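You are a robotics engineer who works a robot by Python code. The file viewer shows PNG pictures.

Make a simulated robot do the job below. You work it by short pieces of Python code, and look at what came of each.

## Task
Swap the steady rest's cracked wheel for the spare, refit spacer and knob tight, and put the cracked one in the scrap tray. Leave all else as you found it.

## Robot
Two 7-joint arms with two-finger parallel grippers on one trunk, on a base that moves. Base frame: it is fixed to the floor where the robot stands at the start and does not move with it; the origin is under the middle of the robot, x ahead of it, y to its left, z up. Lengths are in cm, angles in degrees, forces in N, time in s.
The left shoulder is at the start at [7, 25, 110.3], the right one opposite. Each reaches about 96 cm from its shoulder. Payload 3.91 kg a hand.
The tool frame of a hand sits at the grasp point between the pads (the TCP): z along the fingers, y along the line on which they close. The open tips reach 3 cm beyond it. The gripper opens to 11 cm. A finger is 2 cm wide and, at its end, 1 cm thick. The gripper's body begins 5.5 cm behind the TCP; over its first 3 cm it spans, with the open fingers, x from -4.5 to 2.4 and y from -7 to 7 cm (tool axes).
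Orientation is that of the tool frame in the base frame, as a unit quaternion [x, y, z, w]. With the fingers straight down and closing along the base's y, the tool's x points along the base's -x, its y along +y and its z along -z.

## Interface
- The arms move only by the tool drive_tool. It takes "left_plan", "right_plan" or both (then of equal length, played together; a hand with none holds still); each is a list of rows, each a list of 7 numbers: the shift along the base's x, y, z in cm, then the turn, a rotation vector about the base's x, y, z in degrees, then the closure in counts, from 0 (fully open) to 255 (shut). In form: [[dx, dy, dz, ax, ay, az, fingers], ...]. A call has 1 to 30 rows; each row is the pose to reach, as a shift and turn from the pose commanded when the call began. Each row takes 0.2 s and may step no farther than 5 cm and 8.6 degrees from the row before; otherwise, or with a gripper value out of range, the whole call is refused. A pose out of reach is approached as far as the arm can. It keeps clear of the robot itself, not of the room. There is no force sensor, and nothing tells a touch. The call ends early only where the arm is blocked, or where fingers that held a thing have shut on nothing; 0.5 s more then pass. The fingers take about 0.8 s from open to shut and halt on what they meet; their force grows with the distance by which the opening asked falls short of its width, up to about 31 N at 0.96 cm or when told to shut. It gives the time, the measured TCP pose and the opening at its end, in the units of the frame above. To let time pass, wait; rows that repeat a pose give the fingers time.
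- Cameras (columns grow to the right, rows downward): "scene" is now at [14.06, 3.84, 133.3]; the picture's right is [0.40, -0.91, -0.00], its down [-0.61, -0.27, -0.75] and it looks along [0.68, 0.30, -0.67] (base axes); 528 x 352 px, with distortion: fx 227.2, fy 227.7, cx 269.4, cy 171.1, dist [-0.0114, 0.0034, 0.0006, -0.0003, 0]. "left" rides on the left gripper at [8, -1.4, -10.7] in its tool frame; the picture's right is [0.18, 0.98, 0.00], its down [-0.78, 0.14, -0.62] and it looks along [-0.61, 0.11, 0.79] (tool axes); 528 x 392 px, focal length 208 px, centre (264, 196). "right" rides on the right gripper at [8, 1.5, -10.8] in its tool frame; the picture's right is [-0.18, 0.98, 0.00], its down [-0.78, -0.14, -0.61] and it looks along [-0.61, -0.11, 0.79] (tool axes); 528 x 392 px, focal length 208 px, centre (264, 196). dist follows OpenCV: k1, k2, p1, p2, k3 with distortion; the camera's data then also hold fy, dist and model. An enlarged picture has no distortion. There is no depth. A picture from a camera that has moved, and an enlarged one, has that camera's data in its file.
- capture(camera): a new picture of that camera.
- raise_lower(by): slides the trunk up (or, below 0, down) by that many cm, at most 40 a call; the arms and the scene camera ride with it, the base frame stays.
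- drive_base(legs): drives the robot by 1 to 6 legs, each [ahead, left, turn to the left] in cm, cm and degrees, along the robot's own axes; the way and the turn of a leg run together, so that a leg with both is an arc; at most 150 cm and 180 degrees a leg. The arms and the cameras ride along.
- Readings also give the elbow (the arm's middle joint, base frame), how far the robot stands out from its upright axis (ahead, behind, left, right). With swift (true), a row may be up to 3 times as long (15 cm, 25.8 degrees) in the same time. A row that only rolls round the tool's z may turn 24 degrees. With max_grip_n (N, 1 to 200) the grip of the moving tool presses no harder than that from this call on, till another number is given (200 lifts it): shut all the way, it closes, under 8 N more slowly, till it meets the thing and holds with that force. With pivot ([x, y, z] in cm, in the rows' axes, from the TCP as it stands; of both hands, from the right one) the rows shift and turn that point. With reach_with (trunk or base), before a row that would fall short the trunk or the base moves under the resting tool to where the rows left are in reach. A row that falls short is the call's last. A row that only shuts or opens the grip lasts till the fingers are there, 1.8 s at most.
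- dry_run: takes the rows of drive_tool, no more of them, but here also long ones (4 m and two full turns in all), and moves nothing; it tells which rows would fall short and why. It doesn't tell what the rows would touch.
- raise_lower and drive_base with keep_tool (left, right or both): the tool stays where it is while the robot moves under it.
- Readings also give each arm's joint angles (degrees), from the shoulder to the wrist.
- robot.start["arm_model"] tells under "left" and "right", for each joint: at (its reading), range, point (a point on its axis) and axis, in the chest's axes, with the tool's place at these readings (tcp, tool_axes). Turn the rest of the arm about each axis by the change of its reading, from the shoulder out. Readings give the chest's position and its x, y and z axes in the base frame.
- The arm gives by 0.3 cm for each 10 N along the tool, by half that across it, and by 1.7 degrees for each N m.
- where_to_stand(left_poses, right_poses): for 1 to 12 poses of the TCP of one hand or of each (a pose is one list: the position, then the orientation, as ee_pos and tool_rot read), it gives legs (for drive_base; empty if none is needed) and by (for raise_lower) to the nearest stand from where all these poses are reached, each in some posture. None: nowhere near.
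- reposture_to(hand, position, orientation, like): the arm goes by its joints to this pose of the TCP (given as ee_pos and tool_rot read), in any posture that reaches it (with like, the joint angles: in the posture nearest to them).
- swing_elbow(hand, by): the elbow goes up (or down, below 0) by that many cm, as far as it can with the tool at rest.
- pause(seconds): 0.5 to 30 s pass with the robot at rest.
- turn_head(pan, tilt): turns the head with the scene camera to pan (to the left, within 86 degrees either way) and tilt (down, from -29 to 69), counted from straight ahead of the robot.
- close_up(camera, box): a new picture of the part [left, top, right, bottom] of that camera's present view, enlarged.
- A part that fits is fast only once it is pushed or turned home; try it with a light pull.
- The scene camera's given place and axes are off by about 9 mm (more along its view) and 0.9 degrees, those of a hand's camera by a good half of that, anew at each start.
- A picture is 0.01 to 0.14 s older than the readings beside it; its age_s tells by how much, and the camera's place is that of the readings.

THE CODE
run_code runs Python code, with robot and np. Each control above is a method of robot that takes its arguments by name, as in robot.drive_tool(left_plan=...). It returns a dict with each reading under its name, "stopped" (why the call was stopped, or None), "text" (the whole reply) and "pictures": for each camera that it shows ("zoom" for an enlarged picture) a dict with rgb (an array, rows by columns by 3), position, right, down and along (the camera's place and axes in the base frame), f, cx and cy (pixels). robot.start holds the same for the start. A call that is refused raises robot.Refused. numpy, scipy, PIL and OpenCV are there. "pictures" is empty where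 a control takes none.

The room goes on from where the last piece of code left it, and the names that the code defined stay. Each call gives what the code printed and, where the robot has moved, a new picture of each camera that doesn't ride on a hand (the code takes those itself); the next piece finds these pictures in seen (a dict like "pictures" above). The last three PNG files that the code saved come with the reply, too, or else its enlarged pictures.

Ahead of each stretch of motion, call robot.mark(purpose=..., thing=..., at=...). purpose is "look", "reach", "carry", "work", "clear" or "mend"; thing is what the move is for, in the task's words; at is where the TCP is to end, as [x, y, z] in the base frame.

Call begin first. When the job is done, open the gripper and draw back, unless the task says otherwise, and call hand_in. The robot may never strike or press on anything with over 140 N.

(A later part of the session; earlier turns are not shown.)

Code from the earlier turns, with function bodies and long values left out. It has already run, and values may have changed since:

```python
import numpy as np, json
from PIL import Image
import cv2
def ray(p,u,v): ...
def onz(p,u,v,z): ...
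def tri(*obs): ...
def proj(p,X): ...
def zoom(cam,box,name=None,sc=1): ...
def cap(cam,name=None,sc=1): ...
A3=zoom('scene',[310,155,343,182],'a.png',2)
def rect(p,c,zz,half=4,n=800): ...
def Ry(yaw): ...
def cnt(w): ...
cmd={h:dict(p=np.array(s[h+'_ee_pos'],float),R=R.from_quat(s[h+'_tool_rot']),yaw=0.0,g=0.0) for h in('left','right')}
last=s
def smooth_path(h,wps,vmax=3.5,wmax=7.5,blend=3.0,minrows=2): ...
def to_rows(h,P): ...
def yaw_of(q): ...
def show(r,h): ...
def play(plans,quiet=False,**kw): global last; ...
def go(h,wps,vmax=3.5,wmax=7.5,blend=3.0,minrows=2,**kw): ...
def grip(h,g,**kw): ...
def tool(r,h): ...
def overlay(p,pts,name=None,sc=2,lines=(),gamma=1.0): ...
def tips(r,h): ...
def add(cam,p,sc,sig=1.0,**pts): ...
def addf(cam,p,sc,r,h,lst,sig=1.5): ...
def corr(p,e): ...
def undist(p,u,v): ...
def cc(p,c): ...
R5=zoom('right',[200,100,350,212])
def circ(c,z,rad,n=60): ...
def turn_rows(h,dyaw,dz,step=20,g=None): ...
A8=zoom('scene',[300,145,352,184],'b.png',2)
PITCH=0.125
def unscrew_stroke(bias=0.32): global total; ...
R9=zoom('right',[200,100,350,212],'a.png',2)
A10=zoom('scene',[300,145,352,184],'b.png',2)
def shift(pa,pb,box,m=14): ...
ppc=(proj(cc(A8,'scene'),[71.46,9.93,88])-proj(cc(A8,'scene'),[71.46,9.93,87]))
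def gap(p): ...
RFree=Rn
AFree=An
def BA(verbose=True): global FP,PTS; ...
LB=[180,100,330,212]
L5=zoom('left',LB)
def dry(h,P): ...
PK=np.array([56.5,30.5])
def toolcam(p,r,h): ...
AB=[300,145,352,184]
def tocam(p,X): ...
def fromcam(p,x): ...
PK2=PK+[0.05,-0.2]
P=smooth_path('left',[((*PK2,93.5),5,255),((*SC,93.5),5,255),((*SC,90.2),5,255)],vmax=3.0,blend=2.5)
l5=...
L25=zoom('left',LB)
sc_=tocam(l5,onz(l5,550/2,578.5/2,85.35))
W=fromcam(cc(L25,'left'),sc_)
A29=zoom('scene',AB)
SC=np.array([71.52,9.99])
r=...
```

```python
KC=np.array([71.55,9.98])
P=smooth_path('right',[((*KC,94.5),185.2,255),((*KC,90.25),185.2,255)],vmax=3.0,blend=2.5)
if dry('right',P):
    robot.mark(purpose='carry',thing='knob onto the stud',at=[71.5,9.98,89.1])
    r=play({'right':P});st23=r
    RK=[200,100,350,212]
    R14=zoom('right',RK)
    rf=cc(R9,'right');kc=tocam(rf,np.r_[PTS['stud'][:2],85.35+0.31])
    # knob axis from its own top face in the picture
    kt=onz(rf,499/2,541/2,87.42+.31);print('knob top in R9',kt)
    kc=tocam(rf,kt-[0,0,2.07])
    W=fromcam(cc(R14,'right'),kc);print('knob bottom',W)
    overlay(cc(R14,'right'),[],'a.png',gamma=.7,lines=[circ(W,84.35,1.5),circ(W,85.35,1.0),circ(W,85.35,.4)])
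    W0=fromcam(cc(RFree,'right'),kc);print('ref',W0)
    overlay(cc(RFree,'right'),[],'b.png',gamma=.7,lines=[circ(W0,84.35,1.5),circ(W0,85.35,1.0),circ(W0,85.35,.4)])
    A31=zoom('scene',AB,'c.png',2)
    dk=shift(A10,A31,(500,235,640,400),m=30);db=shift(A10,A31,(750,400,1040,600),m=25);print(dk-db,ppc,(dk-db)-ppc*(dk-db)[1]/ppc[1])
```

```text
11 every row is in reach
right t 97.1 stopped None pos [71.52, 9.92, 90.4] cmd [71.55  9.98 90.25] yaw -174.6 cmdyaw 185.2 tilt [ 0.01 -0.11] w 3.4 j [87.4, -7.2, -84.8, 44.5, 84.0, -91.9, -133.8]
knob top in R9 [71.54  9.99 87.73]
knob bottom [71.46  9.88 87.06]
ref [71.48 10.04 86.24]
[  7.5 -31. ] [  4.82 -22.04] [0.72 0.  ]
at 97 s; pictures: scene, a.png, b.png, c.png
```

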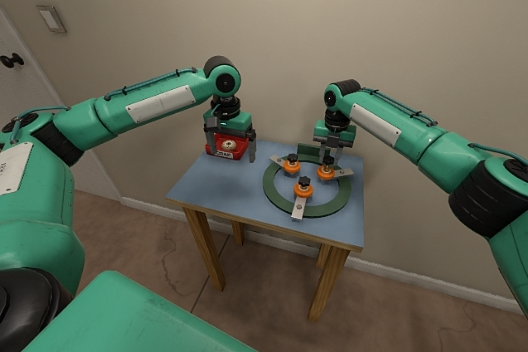

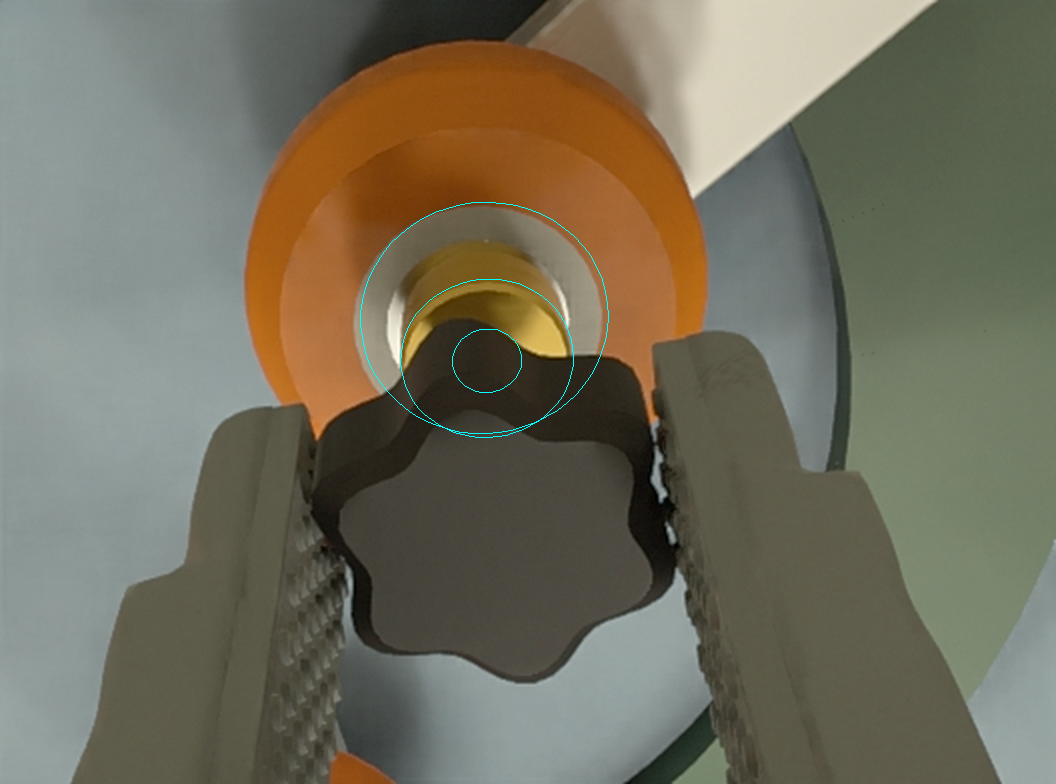

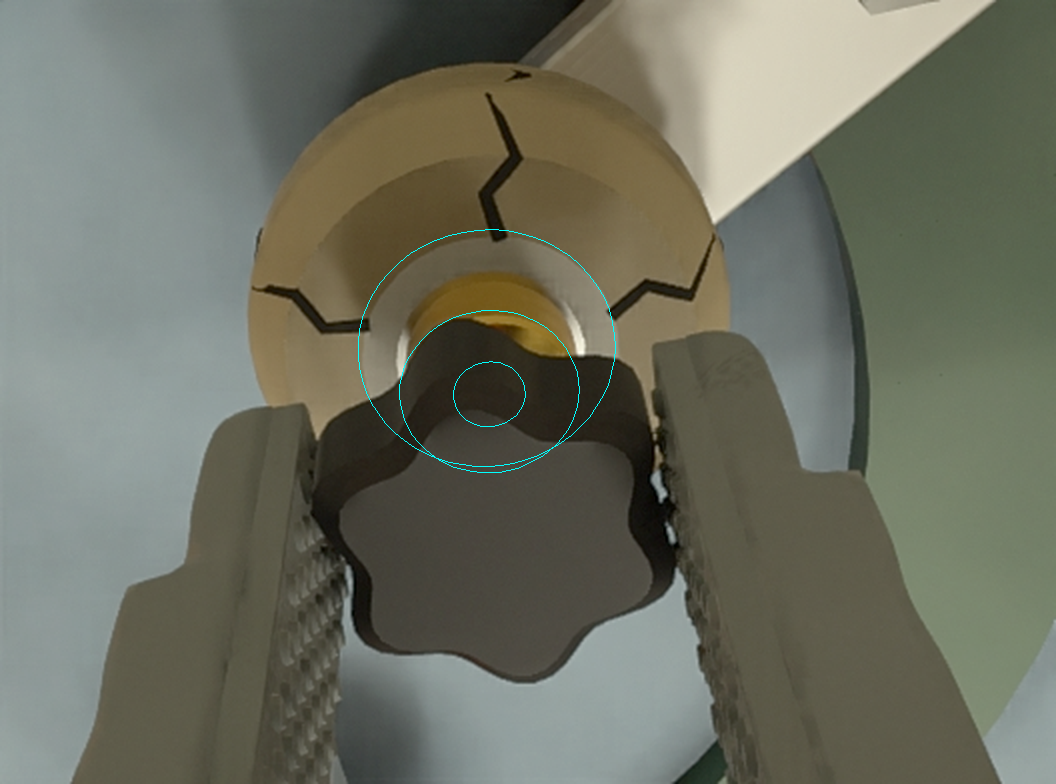

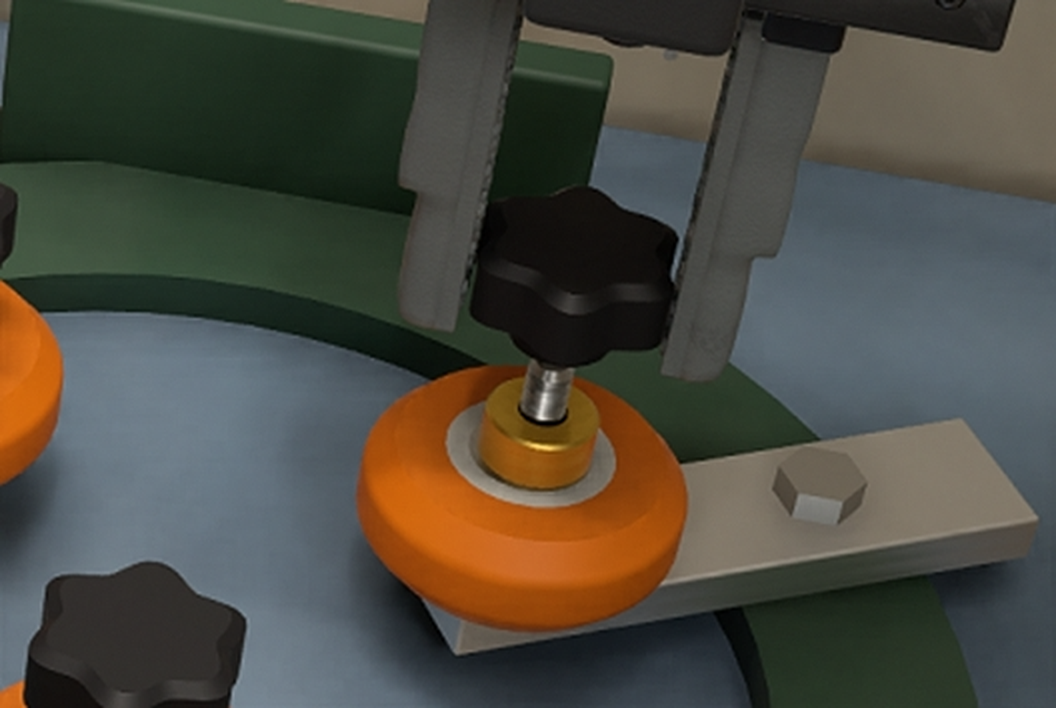

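```python
def gap2(p):
    dk=shift(A10,p,(500,235,640,400),m=30);db=shift(A10,p,(750,400,1040,600),m=25)
    return 0.30+(dk-db)[1]/ppc[1]
KC=np.array([71.53,10.0])
r=play({'right':[np.r_[KC,zz,185.2,255] for zz in (89.95,89.6,89.25,88.95,88.75)]});st24=r
R15=zoom('right',RK,'a.png',2)
A32=zoom('scene',AB,'b.png',2);print('gap',gap2(A32),gap2(AFree),gap2(A8))
```

```text
right t 98.4 stopped None pos [71.57, 9.89, 89.23] cmd [71.53 10.   88.75] yaw -174.8 cmdyaw 185.2 tilt [ 0.01 -0.11] w 3.4 j [86.3, -7.5, -85.0, 43.8, 83.3, -91.1, -134.1]
gap 0.48146329598873294 0.8443898879661988 0.061829424014788026
at 98 s; pictures: scene, a.png, b.png
```

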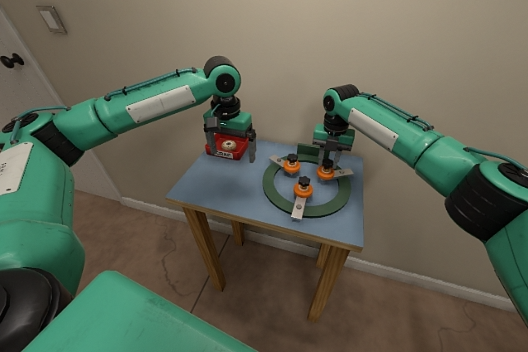

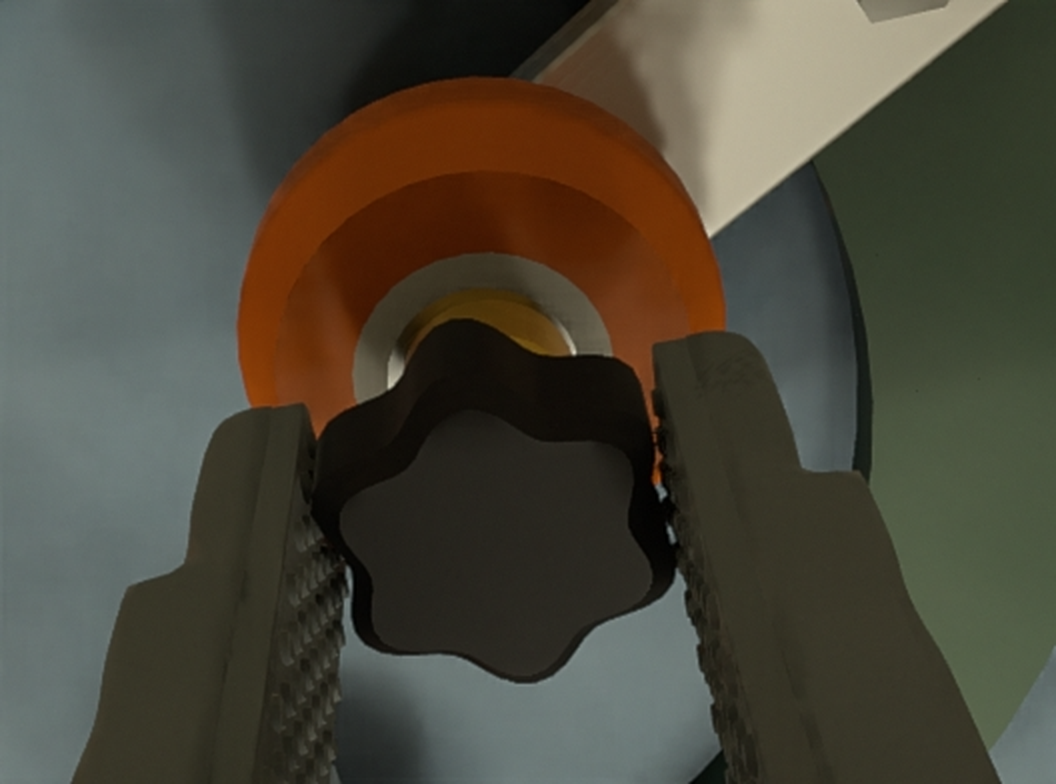

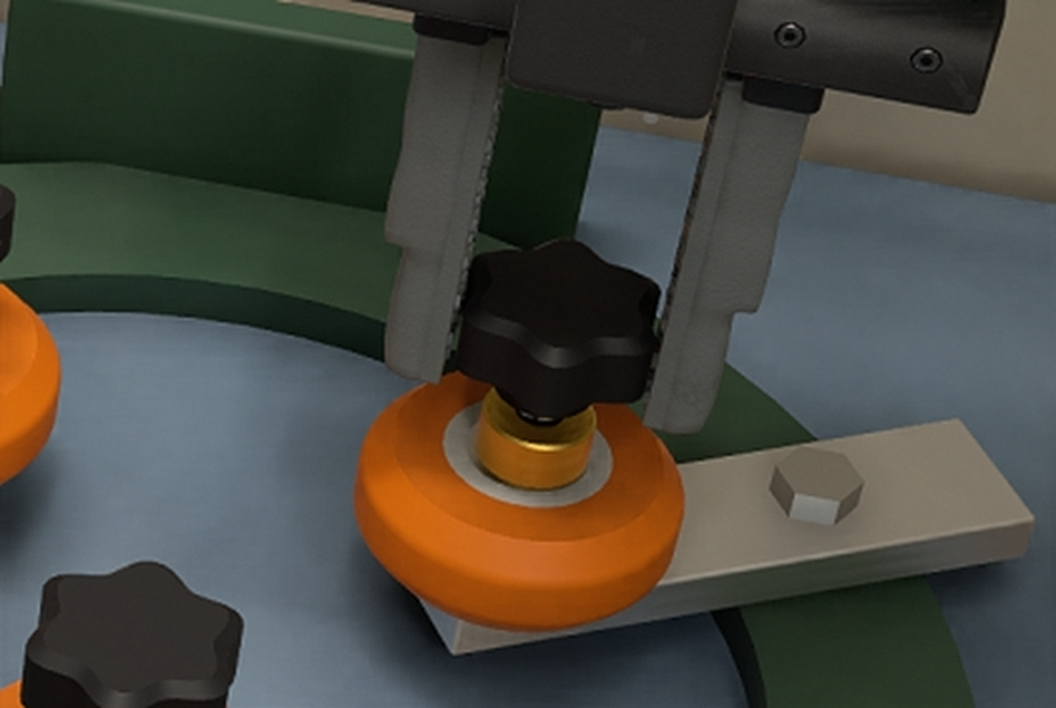

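```python
robot.mark(purpose='work',thing='knob (screw on tight)',at=[71.5,9.98,88.65])
r=play({'right':turn_rows('right',-300,-0.03,step=20)});on=300
Ra=zoom('right',RK,'a.png',2);Aa=zoom('scene',AB)
if not r['stopped']:
    r=play({'right':[np.r_[KC,89.15,-114.8,255],np.r_[KC,89.45,-114.8,255]]})
    Rb=zoom('right',RK,'b.png',2);Ab=zoom('scene',AB,'c.png',2)
    print('wheel shift in hand cam',shift(Ra,Rb,(300,60,680,300)))
    print('scene',shift(Aa,Ab,(500,235,640,400),m=20)-shift(Aa,Ab,(750,400,1040,600),m=20))
```

```text
right t 102.0 stopped None pos [71.36, 10.04, 89.09] cmd [71.53 10.   88.72] yaw -114.8 cmdyaw -114.8 tilt [ 0.22 -0.13] w 3.4 j [82.8, -7.9, -76.7, 44.2, 74.5, -94.5, 165.3]
right t 102.5 stopped None pos [71.36, 10.04, 89.09] cmd [71.53 10.   89.45] yaw -114.8 cmdyaw -114.8 tilt [ 0.12 -0.19] w 3.4 j [82.8, -7.8, -76.5, 44.6, 74.4, -94.7, 165.7]
wheel shift in hand cam [ 0.   -0.25]
scene [-0.75 -0.25]
at 103 s; pictures: scene, a.png, b.png, c.png
```

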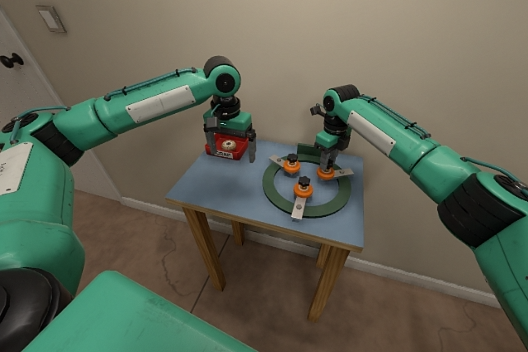

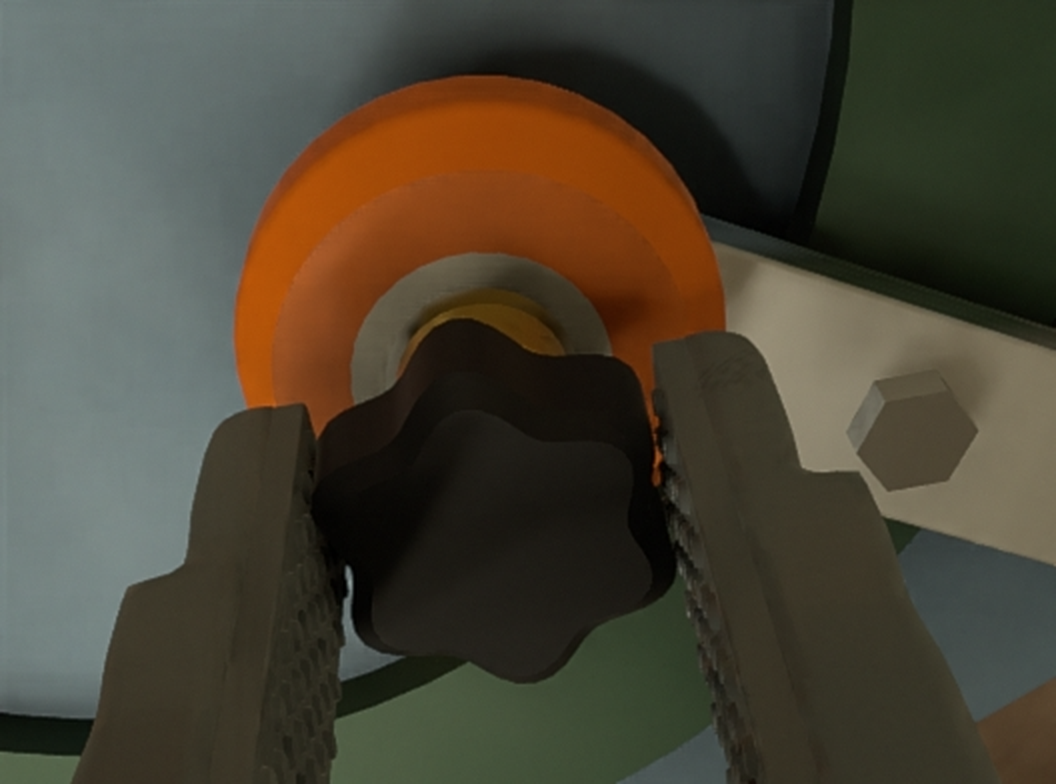

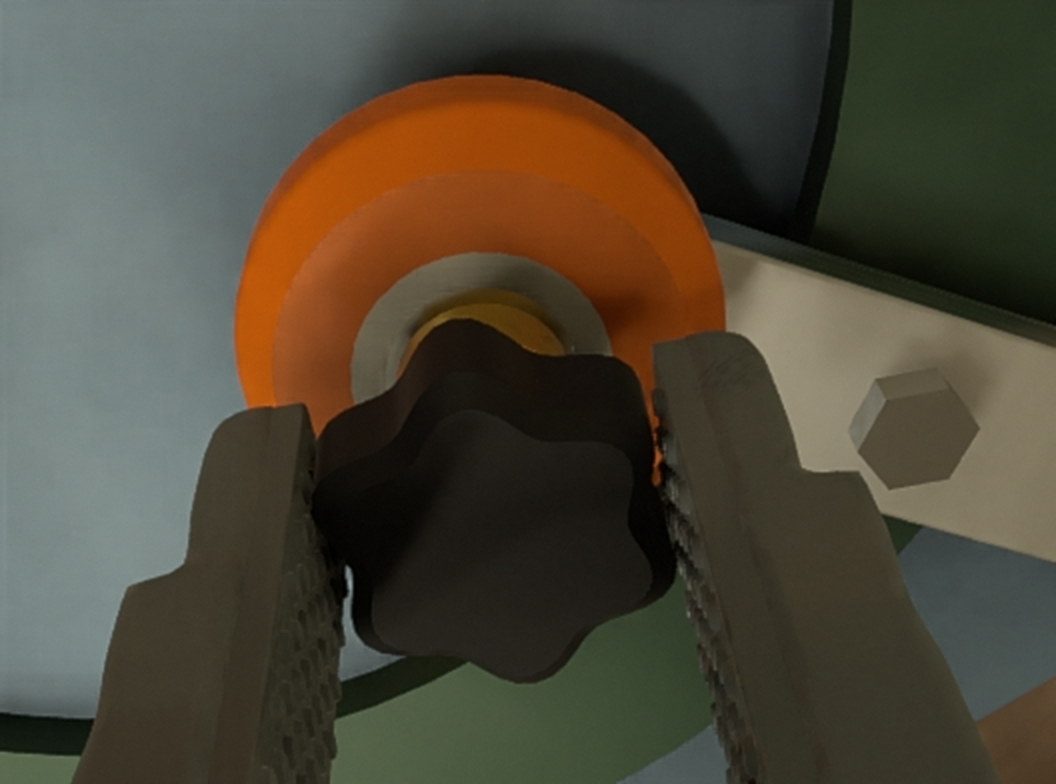

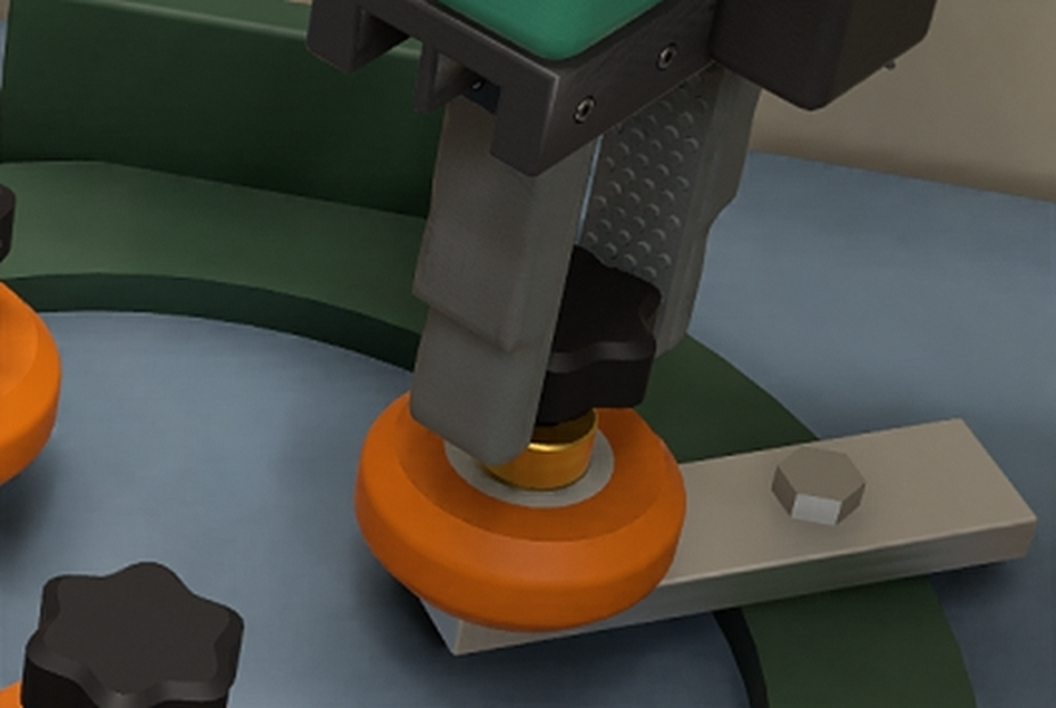

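```python
KC=np.array([71.55,9.98])
def wind_back(zk,to=185.2):
    c=cmd['right']
    rows=[np.r_[KC,zk,c['yaw'],cnt(5.0)]]
    save=dict(c);c.update(p=np.r_[KC,zk],g=cnt(5.0))
    rows+=turn_rows('right',to-c['yaw'],0,step=23.5)
    c.update(save)
    r0=play({'right':rows})
    assert not r0['stopped']
    r1=grip('right',255)
    A=zoom('scene',AB,'b.png',2);g=gap2(A);print('on',on,'gap',g)
    return g
for i in range(2):
    g=wind_back(88.58+0.48-PITCH*on/360)
    Ra=zoom('right',RK)
    if g<0.16: break
    r=play({'right':turn_rows('right',-300,-0.2,step=22)});on+=300
    if r['stopped'] or r['right_width']>3.5: break
Rb=zoom('right',RK,'a.png',2)
```

```text
right t 106.0 stopped None pos [71.31, 10.0, 89.09] cmd [71.55  9.98 88.96] yaw -174.5 cmdyaw 185.2 tilt [-0.11 -0.12] w 4.99 j [86.2, -7.4, -85.2, 44.2, 83.4, -91.0, -134.1]
right t 106.5 stopped None pos [71.38, 10.03, 89.08] cmd [71.55  9.98 88.96] yaw -174.5 cmdyaw 185.2 tilt [-0.22 -0.24] w 3.41 j [86.2, -7.5, -85.2, 43.9, 83.3, -91.0, -134.3]
on 300 gap 0.3680487359957748
right t 109.9 stopped None pos [71.54, 9.86, 88.96] cmd [71.55  9.98 88.76] yaw -115.0 cmdyaw -114.8 tilt [0.25 0.03] w 3.41 j [82.4, -8.0, -76.0, 44.3, 73.6, -94.7, 165.6]
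right t 113.3 stopped None pos [71.52, 9.86, 88.98] cmd [71.55  9.98 88.85] yaw -174.6 cmdyaw 185.2 tilt [-0.1  -0.23] w 5.0 j [86.4, -7.4, -85.8, 44.2, 84.0, -90.6, -133.9]
right t 113.8 stopped None pos [71.49, 9.85, 88.98] cmd [71.55  9.98 88.85] yaw -174.6 cmdyaw 185.2 tilt [-0.1  -0.23] w 3.36 j [86.3, -7.5, -85.8, 43.9, 83.9, -90.7, -134.0]
on 600 gap 0.26597563200211255
right t 117.2 stopped None pos [71.51, 9.95, 88.95] cmd [71.55  9.98 88.65] yaw -115.2 cmdyaw -114.8 tilt [-0.07 -0.32] w 3.36 j [82.8, -7.9, -77.0, 44.2, 74.6, -94.5, 165.7]
at 117 s; pictures: scene, b.png, a.png
```

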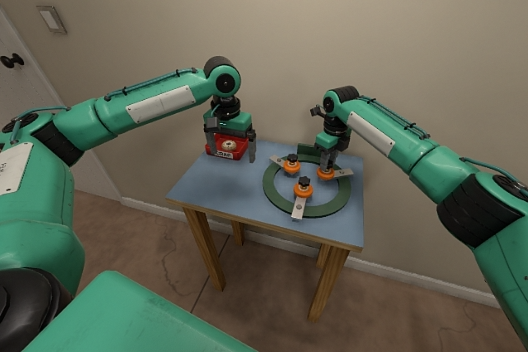

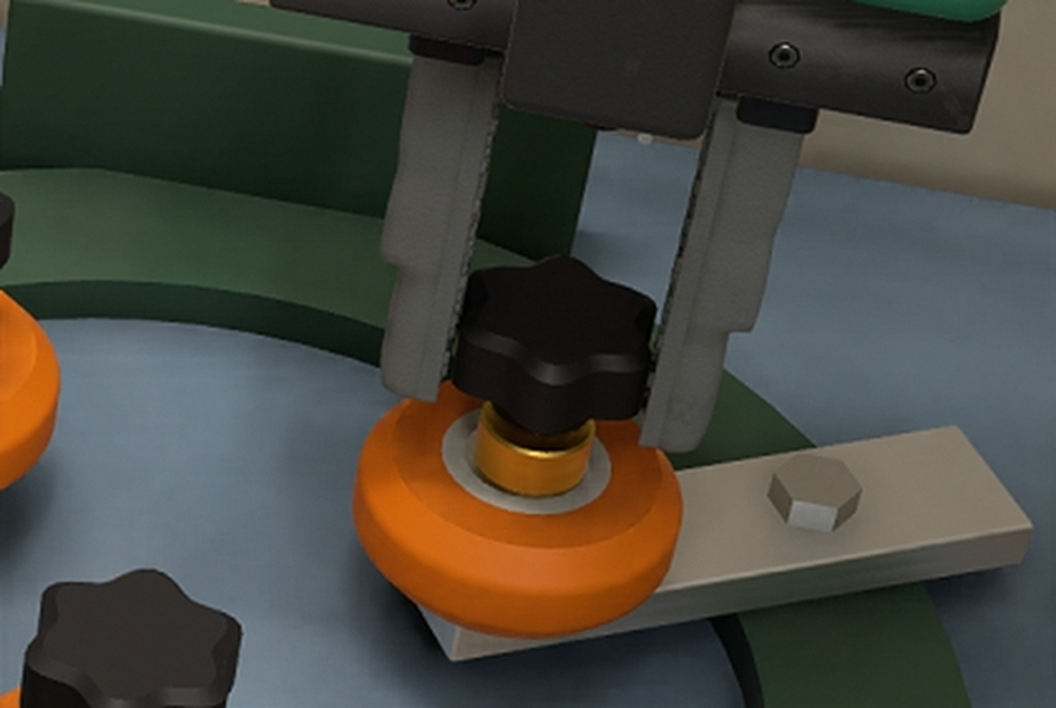

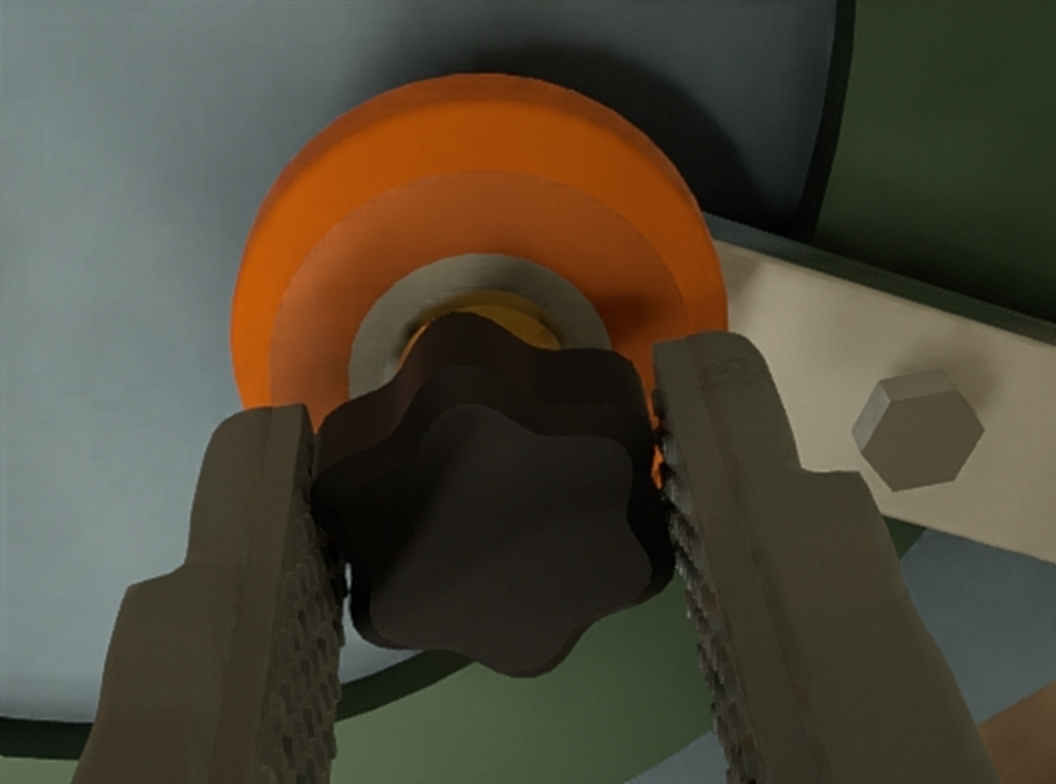

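```python
KC=np.array([71.6,10.0])
g=wind_back(88.55+0.48-PITCH*on/360)
r=play({'right':turn_rows('right',-300,-0.15,step=22)});on+=300
assert not r['stopped'] and r['right_width']<3.5
g=wind_back(88.55+0.48-PITCH*on/360)
Rt0=zoom('right',RK,'c.png',2);stT0=last
def knob_angle(p):
    q=toolcam(Rt0,stT0,'right');q['rgb']=p['rgb']
    c0=onz(q,499/2,541/2,1.25)
    im=rect(q,c0,1.25,2.2,440);return cv2.GaussianBlur(np.log(cv2.cvtColor(im,cv2.COLOR_RGB2GRAY).astype('f4')+5),(0,0),1.5)
r=play({'right':turn_rows('right',-110,-0.08,step=16)});on+=110
Rt1=zoom('right',RK,'a.png',2)
print(on)
```

```text
right t 120.8 stopped None pos [71.54, 10.05, 88.68] cmd [71.6  10.   88.72] yaw -174.7 cmdyaw 185.2 tilt [-0.1  -0.35] w 4.97 j [86.4, -7.6, -86.0, 43.7, 84.1, -90.6, -134.2]
right t 121.8 stopped None pos [71.61, 9.91, 88.76] cmd [71.6  10.   88.72] yaw -174.7 cmdyaw 185.2 tilt [ 0.02 -0.34] w 3.38 j [86.4, -7.6, -86.0, 43.6, 84.0, -90.5, -134.1]
on 900 gap 0.18658544000704191
right t 125.2 stopped None pos [71.41, 10.11, 88.68] cmd [71.6  10.   88.57] yaw -114.9 cmdyaw -114.8 tilt [ 0.22 -0.13] w 3.38 j [82.9, -7.9, -77.7, 44.1, 75.1, -93.9, 165.6]
right t 128.8 stopped None pos [71.56, 9.88, 88.79] cmd [71.6  10.   88.61] yaw -174.5 cmdyaw 185.2 tilt [ 0.12 -0.11] w 4.97 j [86.6, -7.4, -86.5, 44.1, 84.5, -90.1, -134.2]
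right t 129.8 stopped None pos [71.54, 9.91, 88.79] cmd [71.6  10.   88.61] yaw -175.0 cmdyaw 185.2 tilt [ 0.01 -0.23] w 3.37 j [86.5, -7.4, -86.5, 44.0, 84.5, -90.2, -133.8]
on 1200 gap 0.07317088001408384
right t 131.8 stopped None pos [71.51, 9.88, 88.75] cmd [71.6  10.   88.53] yaw 74.9 cmdyaw 75.2 tilt [-0.16  0.02] w 3.37 j [85.5, -7.7, -83.8, 43.5, 82.0, -91.5, -24.1]
1310
at 132 s; pictures: scene, b.png, c.png, a.png
```

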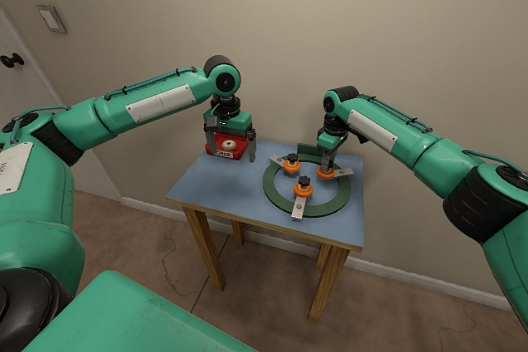

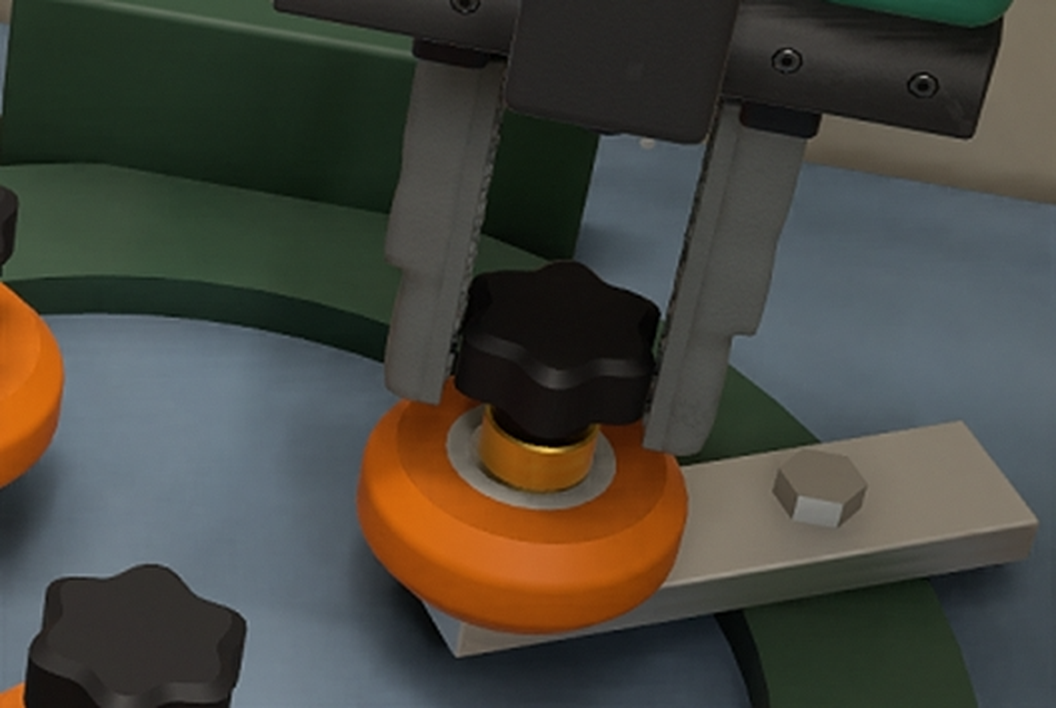

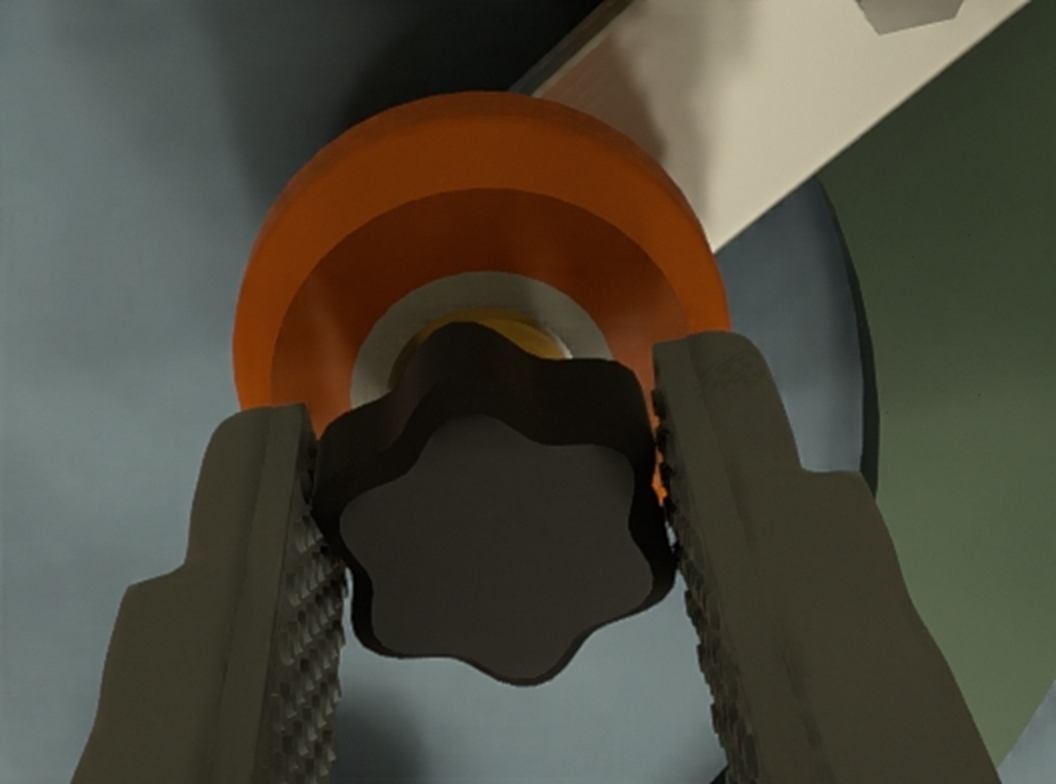

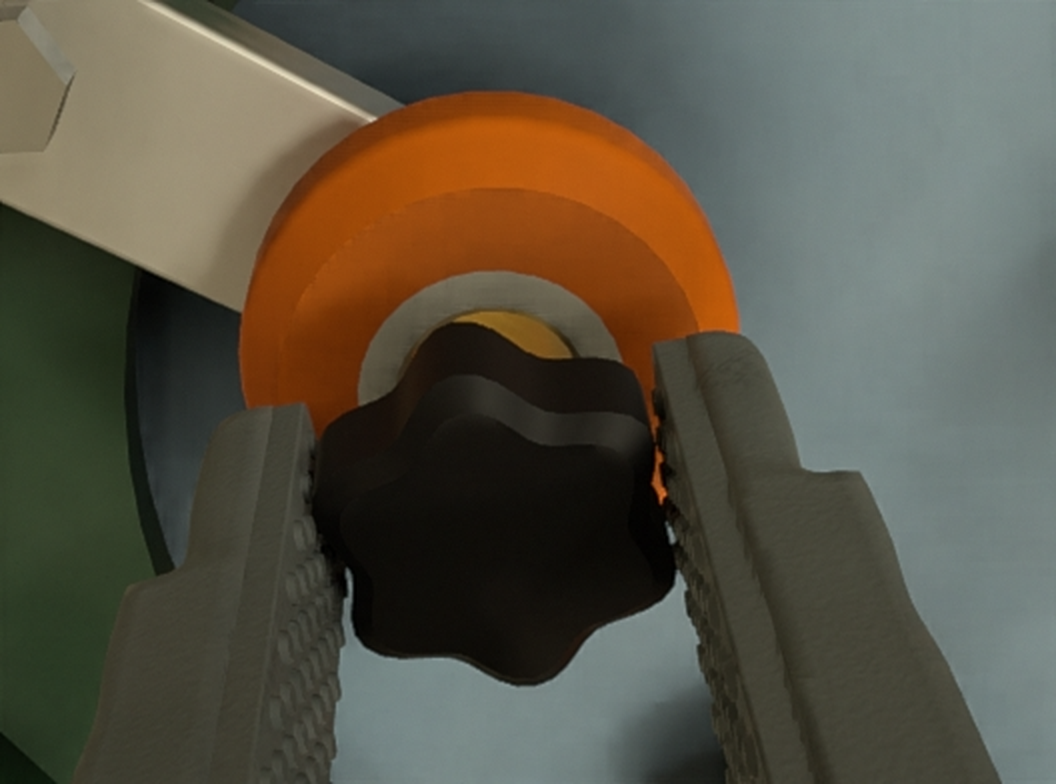

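```python
def slip(p):
    a=shift(Rt1,p,(420,300,540,370),m=25);b=shift(Rt1,p,(460,640,600,705),m=25)
    return a,b,np.degrees((a[0]-b[0])/180.)
for i in range(7):
    r=play({'right':turn_rows('right',-24,-0.008,step=8)},quiet=True);on+=24
    Rt=zoom('right',RK,'a.png',2)
    lag=(yaw_of(r['right_tool_rot'])[0]-cmd['right']['yaw']+180)%360-180
    sl=slip(Rt);print(on,cmd['right']['yaw'],'lag',round(lag,2),'w',r['right_width'],sl,r['right_ee_pos'])
    if r['stopped'] or lag>1.0 or r['right_width']>3.45 or abs(sl[2])>2: break
A33=zoom('scene',[256,130,366,225])
overlay(cc(A33,'scene'),[PTS[k] for k in('boltR','boltN','boltL','armRn','armRf','armN1')],'b.png')
```

```text
1334 51.19999999999999 lag -0.02 w 3.37 (array([0., 0.]), array([0., 0.]), np.float64(0.0)) [71.4, 9.89, 88.59]
1358 27.19999999999999 lag -0.38 w 3.37 (array([0., 0.]), array([ 1.25, -2.75]), np.float64(-0.3978873577297383)) [71.4, 9.89, 88.58]
1382 3.1999999999999886 lag -0.34 w 3.37 (array([0., 0.]), array([ 0.75, -0.25]), np.float64(-0.238732414637843)) [71.39, 9.9, 88.58]
1406 -20.80000000000001 lag -0.29 w 3.37 (array([0.  , 0.25]), array([-1.5, -4. ]), np.float64(0.477464829275686)) [71.4, 9.91, 88.57]
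1430 -44.80000000000001 lag 0.6 w 3.37 (array([0.5 , 0.25]), array([-4.5, -1.5]), np.float64(1.5915494309189533)) [71.4, 9.92, 88.56]
1454 -68.80000000000001 lag 1.07 w 3.35 (array([-11.25,   8.25]), array([12.25, -0.25]), np.float64(-7.480282325319082)) [71.44, 10.09, 88.58]
at 139 s; pictures: scene, a.png, b.png
```

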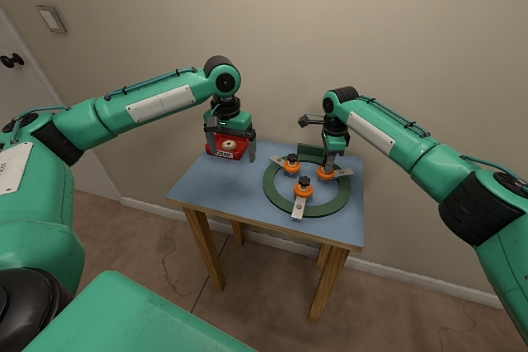

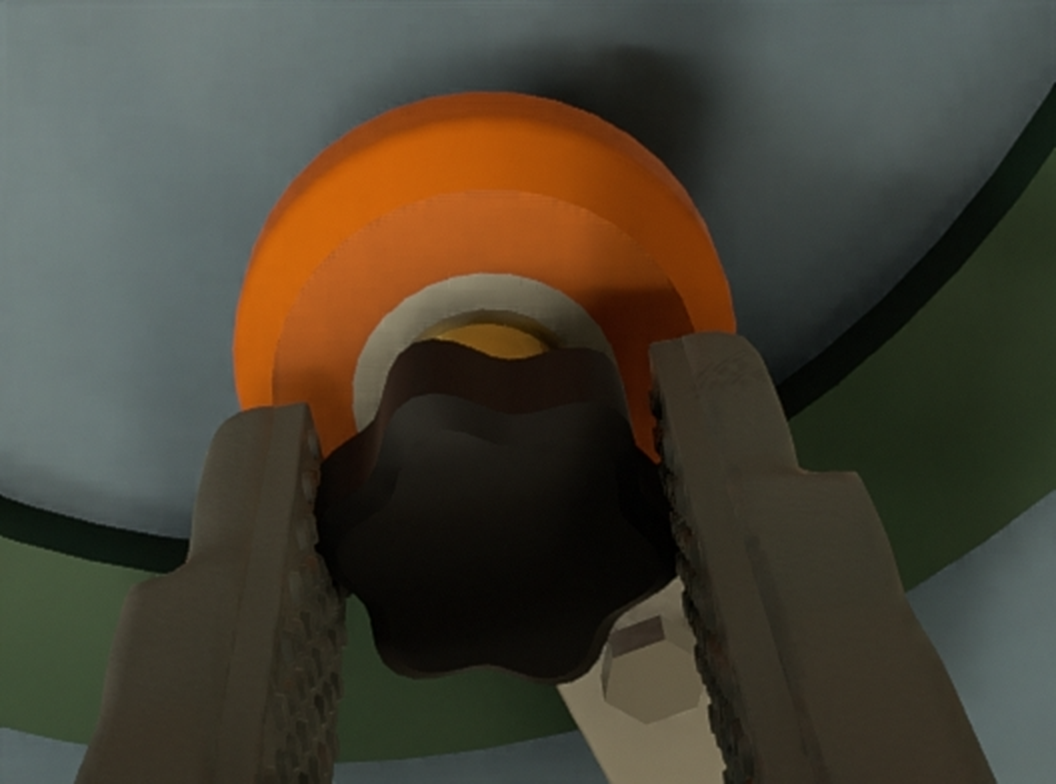

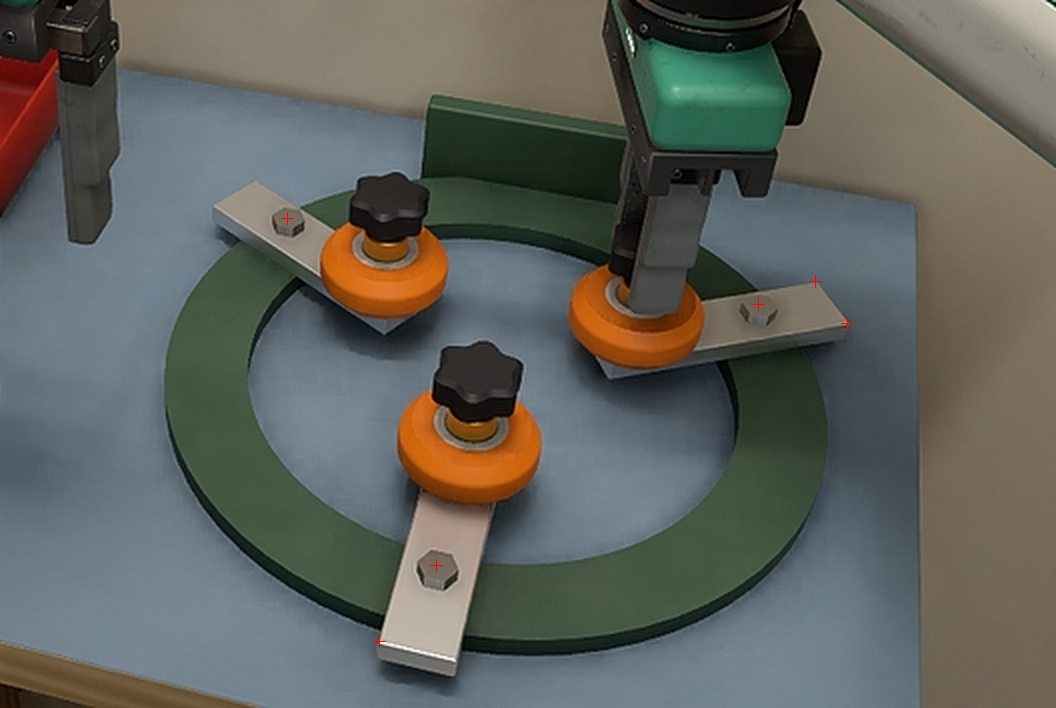

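```python
def knobview(p,zz=87.42):
    im=rect(cc(p,'right'),PTS['stud'][:2],zz,2.6,520)
    return (255*np.clip(im/110.,0,1)**0.6).astype('u1')
Image.fromarray(np.hstack([knobview(R5),knobview(Rt)])).save('a.png')
print(last['text'])
```

```text
t: 138.8
left_ee_pos: [54.98, 34.18, 97.04]
left_tool_rot: [-0.043, 0.999, -0.001, 0.002]
left_width: 10.8
left_joint angles: [83.2, 60.6, -72.1, 107.8, 90.2, -102.1, 51.6]
left_elbow: [28.04, 58.79, 108.35]
right_ee_pos: [71.44, 10.09, 88.58]
right_tool_rot: [0.557, 0.83, 0.0, 0.001]
right_width: 3.35
right_joint angles: [83.6, -7.9, -79.4, 43.9, 77.0, -93.2, 118.5]
right_elbow: [46.41, -17.82, 106.26]
right joints allow a turn about the tool's z of: [50.0, -290.0]
trunk travel left (down, up): [-53.8, 40.2]
robot x, y, heading: [0.09, 0.07, 0.1]
stands out: [77.5, 29.0, 67.1, 31.5]
chest position: [0.47, 0.09, 110.27]
chest axes: [[1.0, 0.0001, -0.0039], [-0.0001, 1.0, -0.0016], [0.0039, 0.0016, 1.0]]
head pan, tilt: [23.8, 41.6]
at 139 s; pictures: a.png
```

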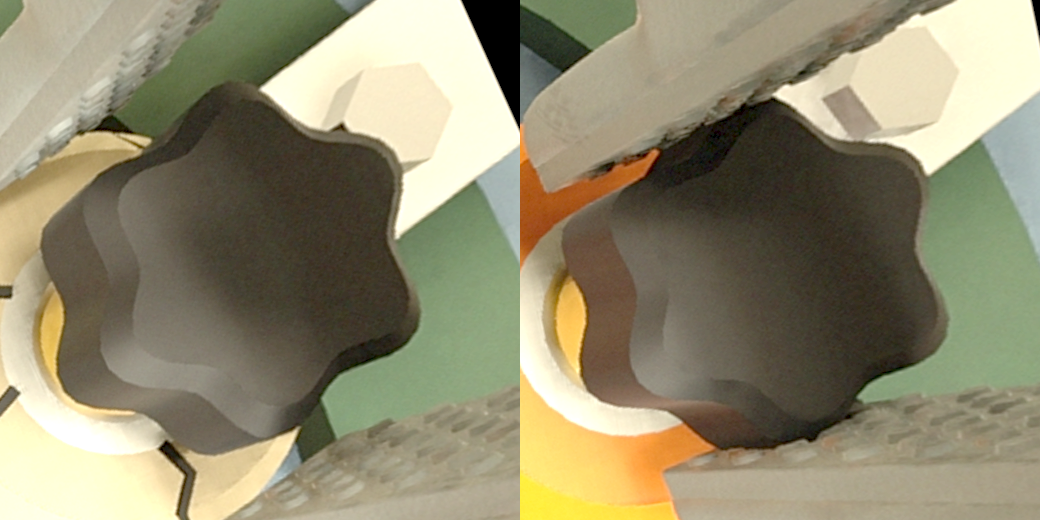

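```python
robot.mark(purpose='clear',thing='knob',at=[62,-18,98])
c=cmd['right']
r=play({'right':[np.r_[KC,88.6,c['yaw'],cnt(5.5)]]})
r=go('right',[((*KC,95),c['yaw'],cnt(7)),((62,-18,98),0,0)],vmax=3.5,blend=2.5)
F1=zoom('scene',[276,145,352,205],'a.png',2)
F2=zoom('scene',[310,155,343,182],'b.png',2)
F3=zoom('scene',[198,128,262,188],'c.png',2)
print('knob height vs start',shift(A3,F2,(380,100,700,340),m=30)-shift(A3,F2,(780,340,1040,560),m=30))
```

```text
right t 139.5 stopped None pos [71.25, 9.97, 88.78] cmd [71.6 10.  88.6] yaw -68.7 cmdyaw -68.8 tilt [ 0.19 -0.13] w 5.52 j [83.6, -7.7, -79.2, 44.3, 77.0, -93.4, 119.6]
right t 142.5 stopped None pos [61.77, -17.97, 98.18] cmd [ 62. -18.  98.] yaw 0.1 cmdyaw 0.0 tilt [-0.11 -0.  ] w 10.97 j [89.1, 37.0, -78.0, 94.4, 90.1, -101.5, 57.2]
knob height vs start [-0.5 -0.5]
at 143 s; pictures: scene, a.png, b.png, c.png
```

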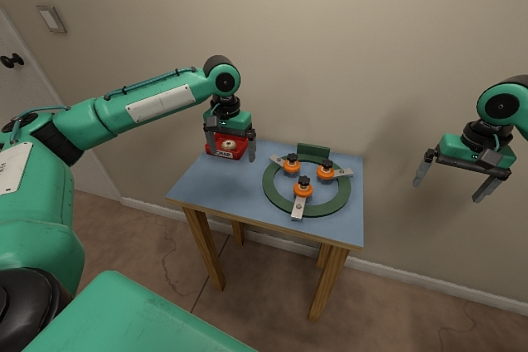

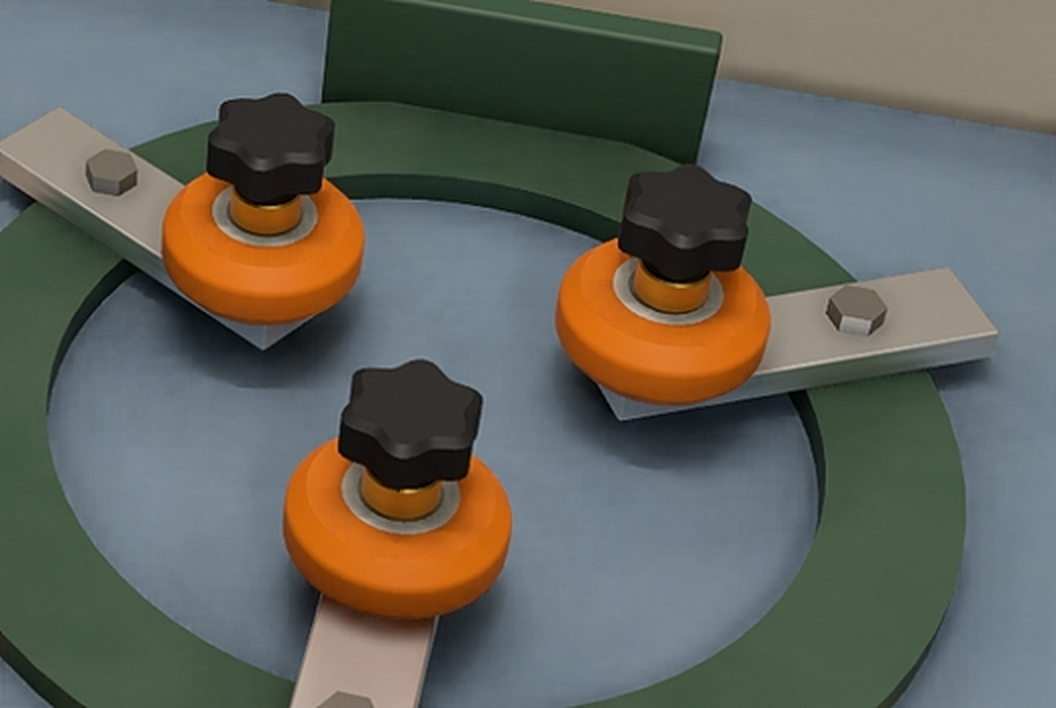

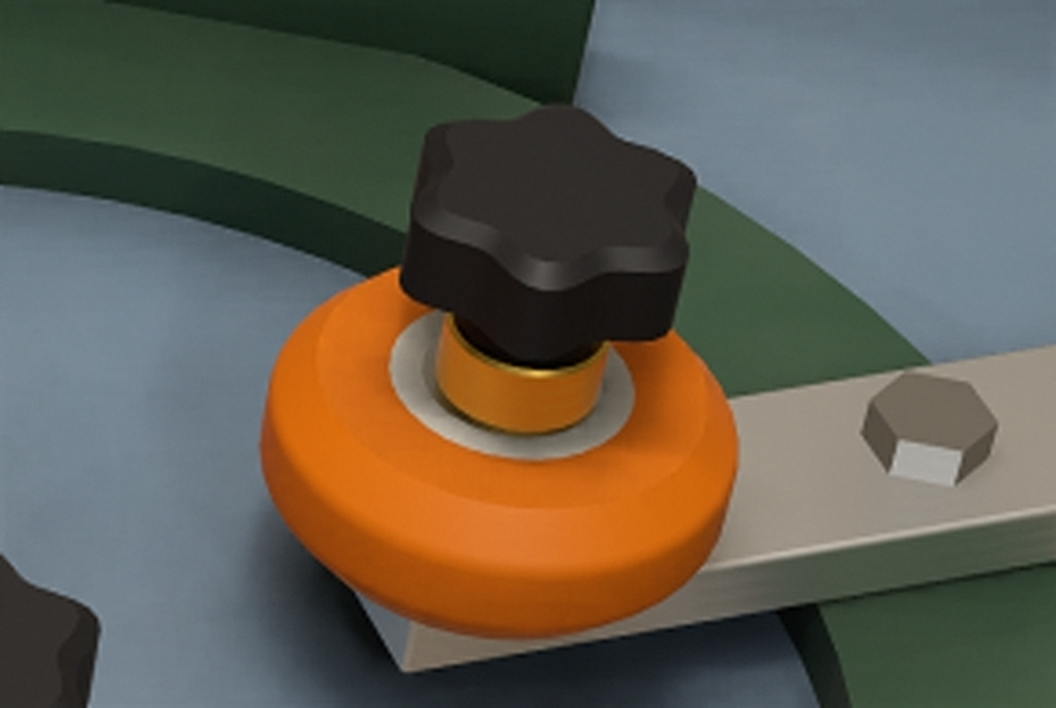

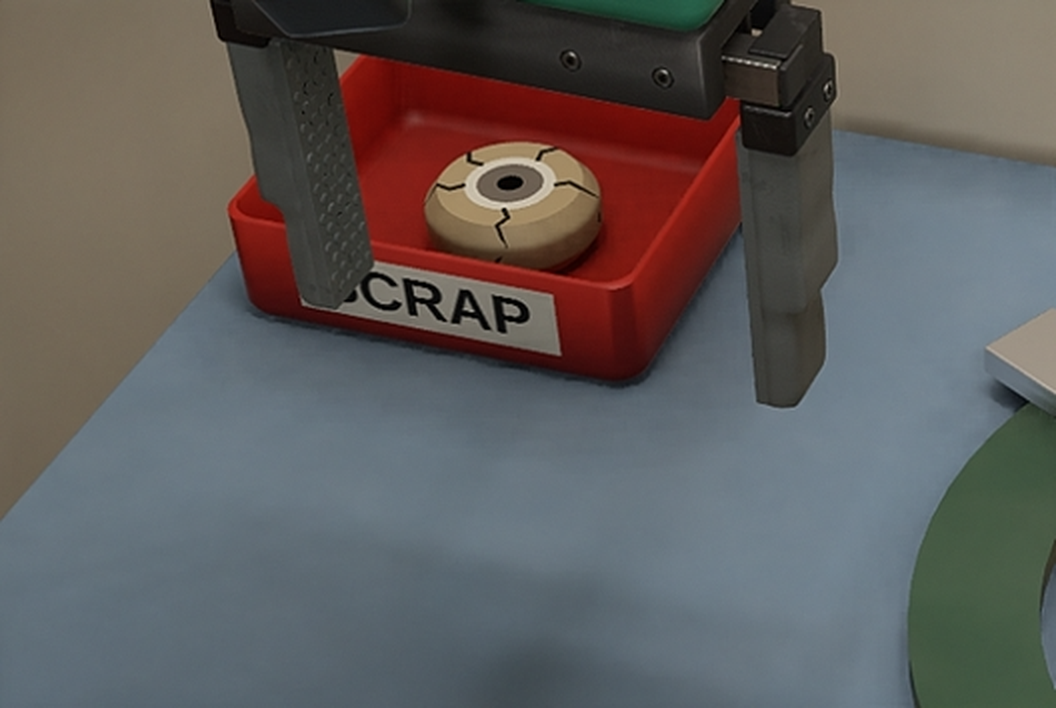

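Request:
hand_in()

```text
Handed in.
```

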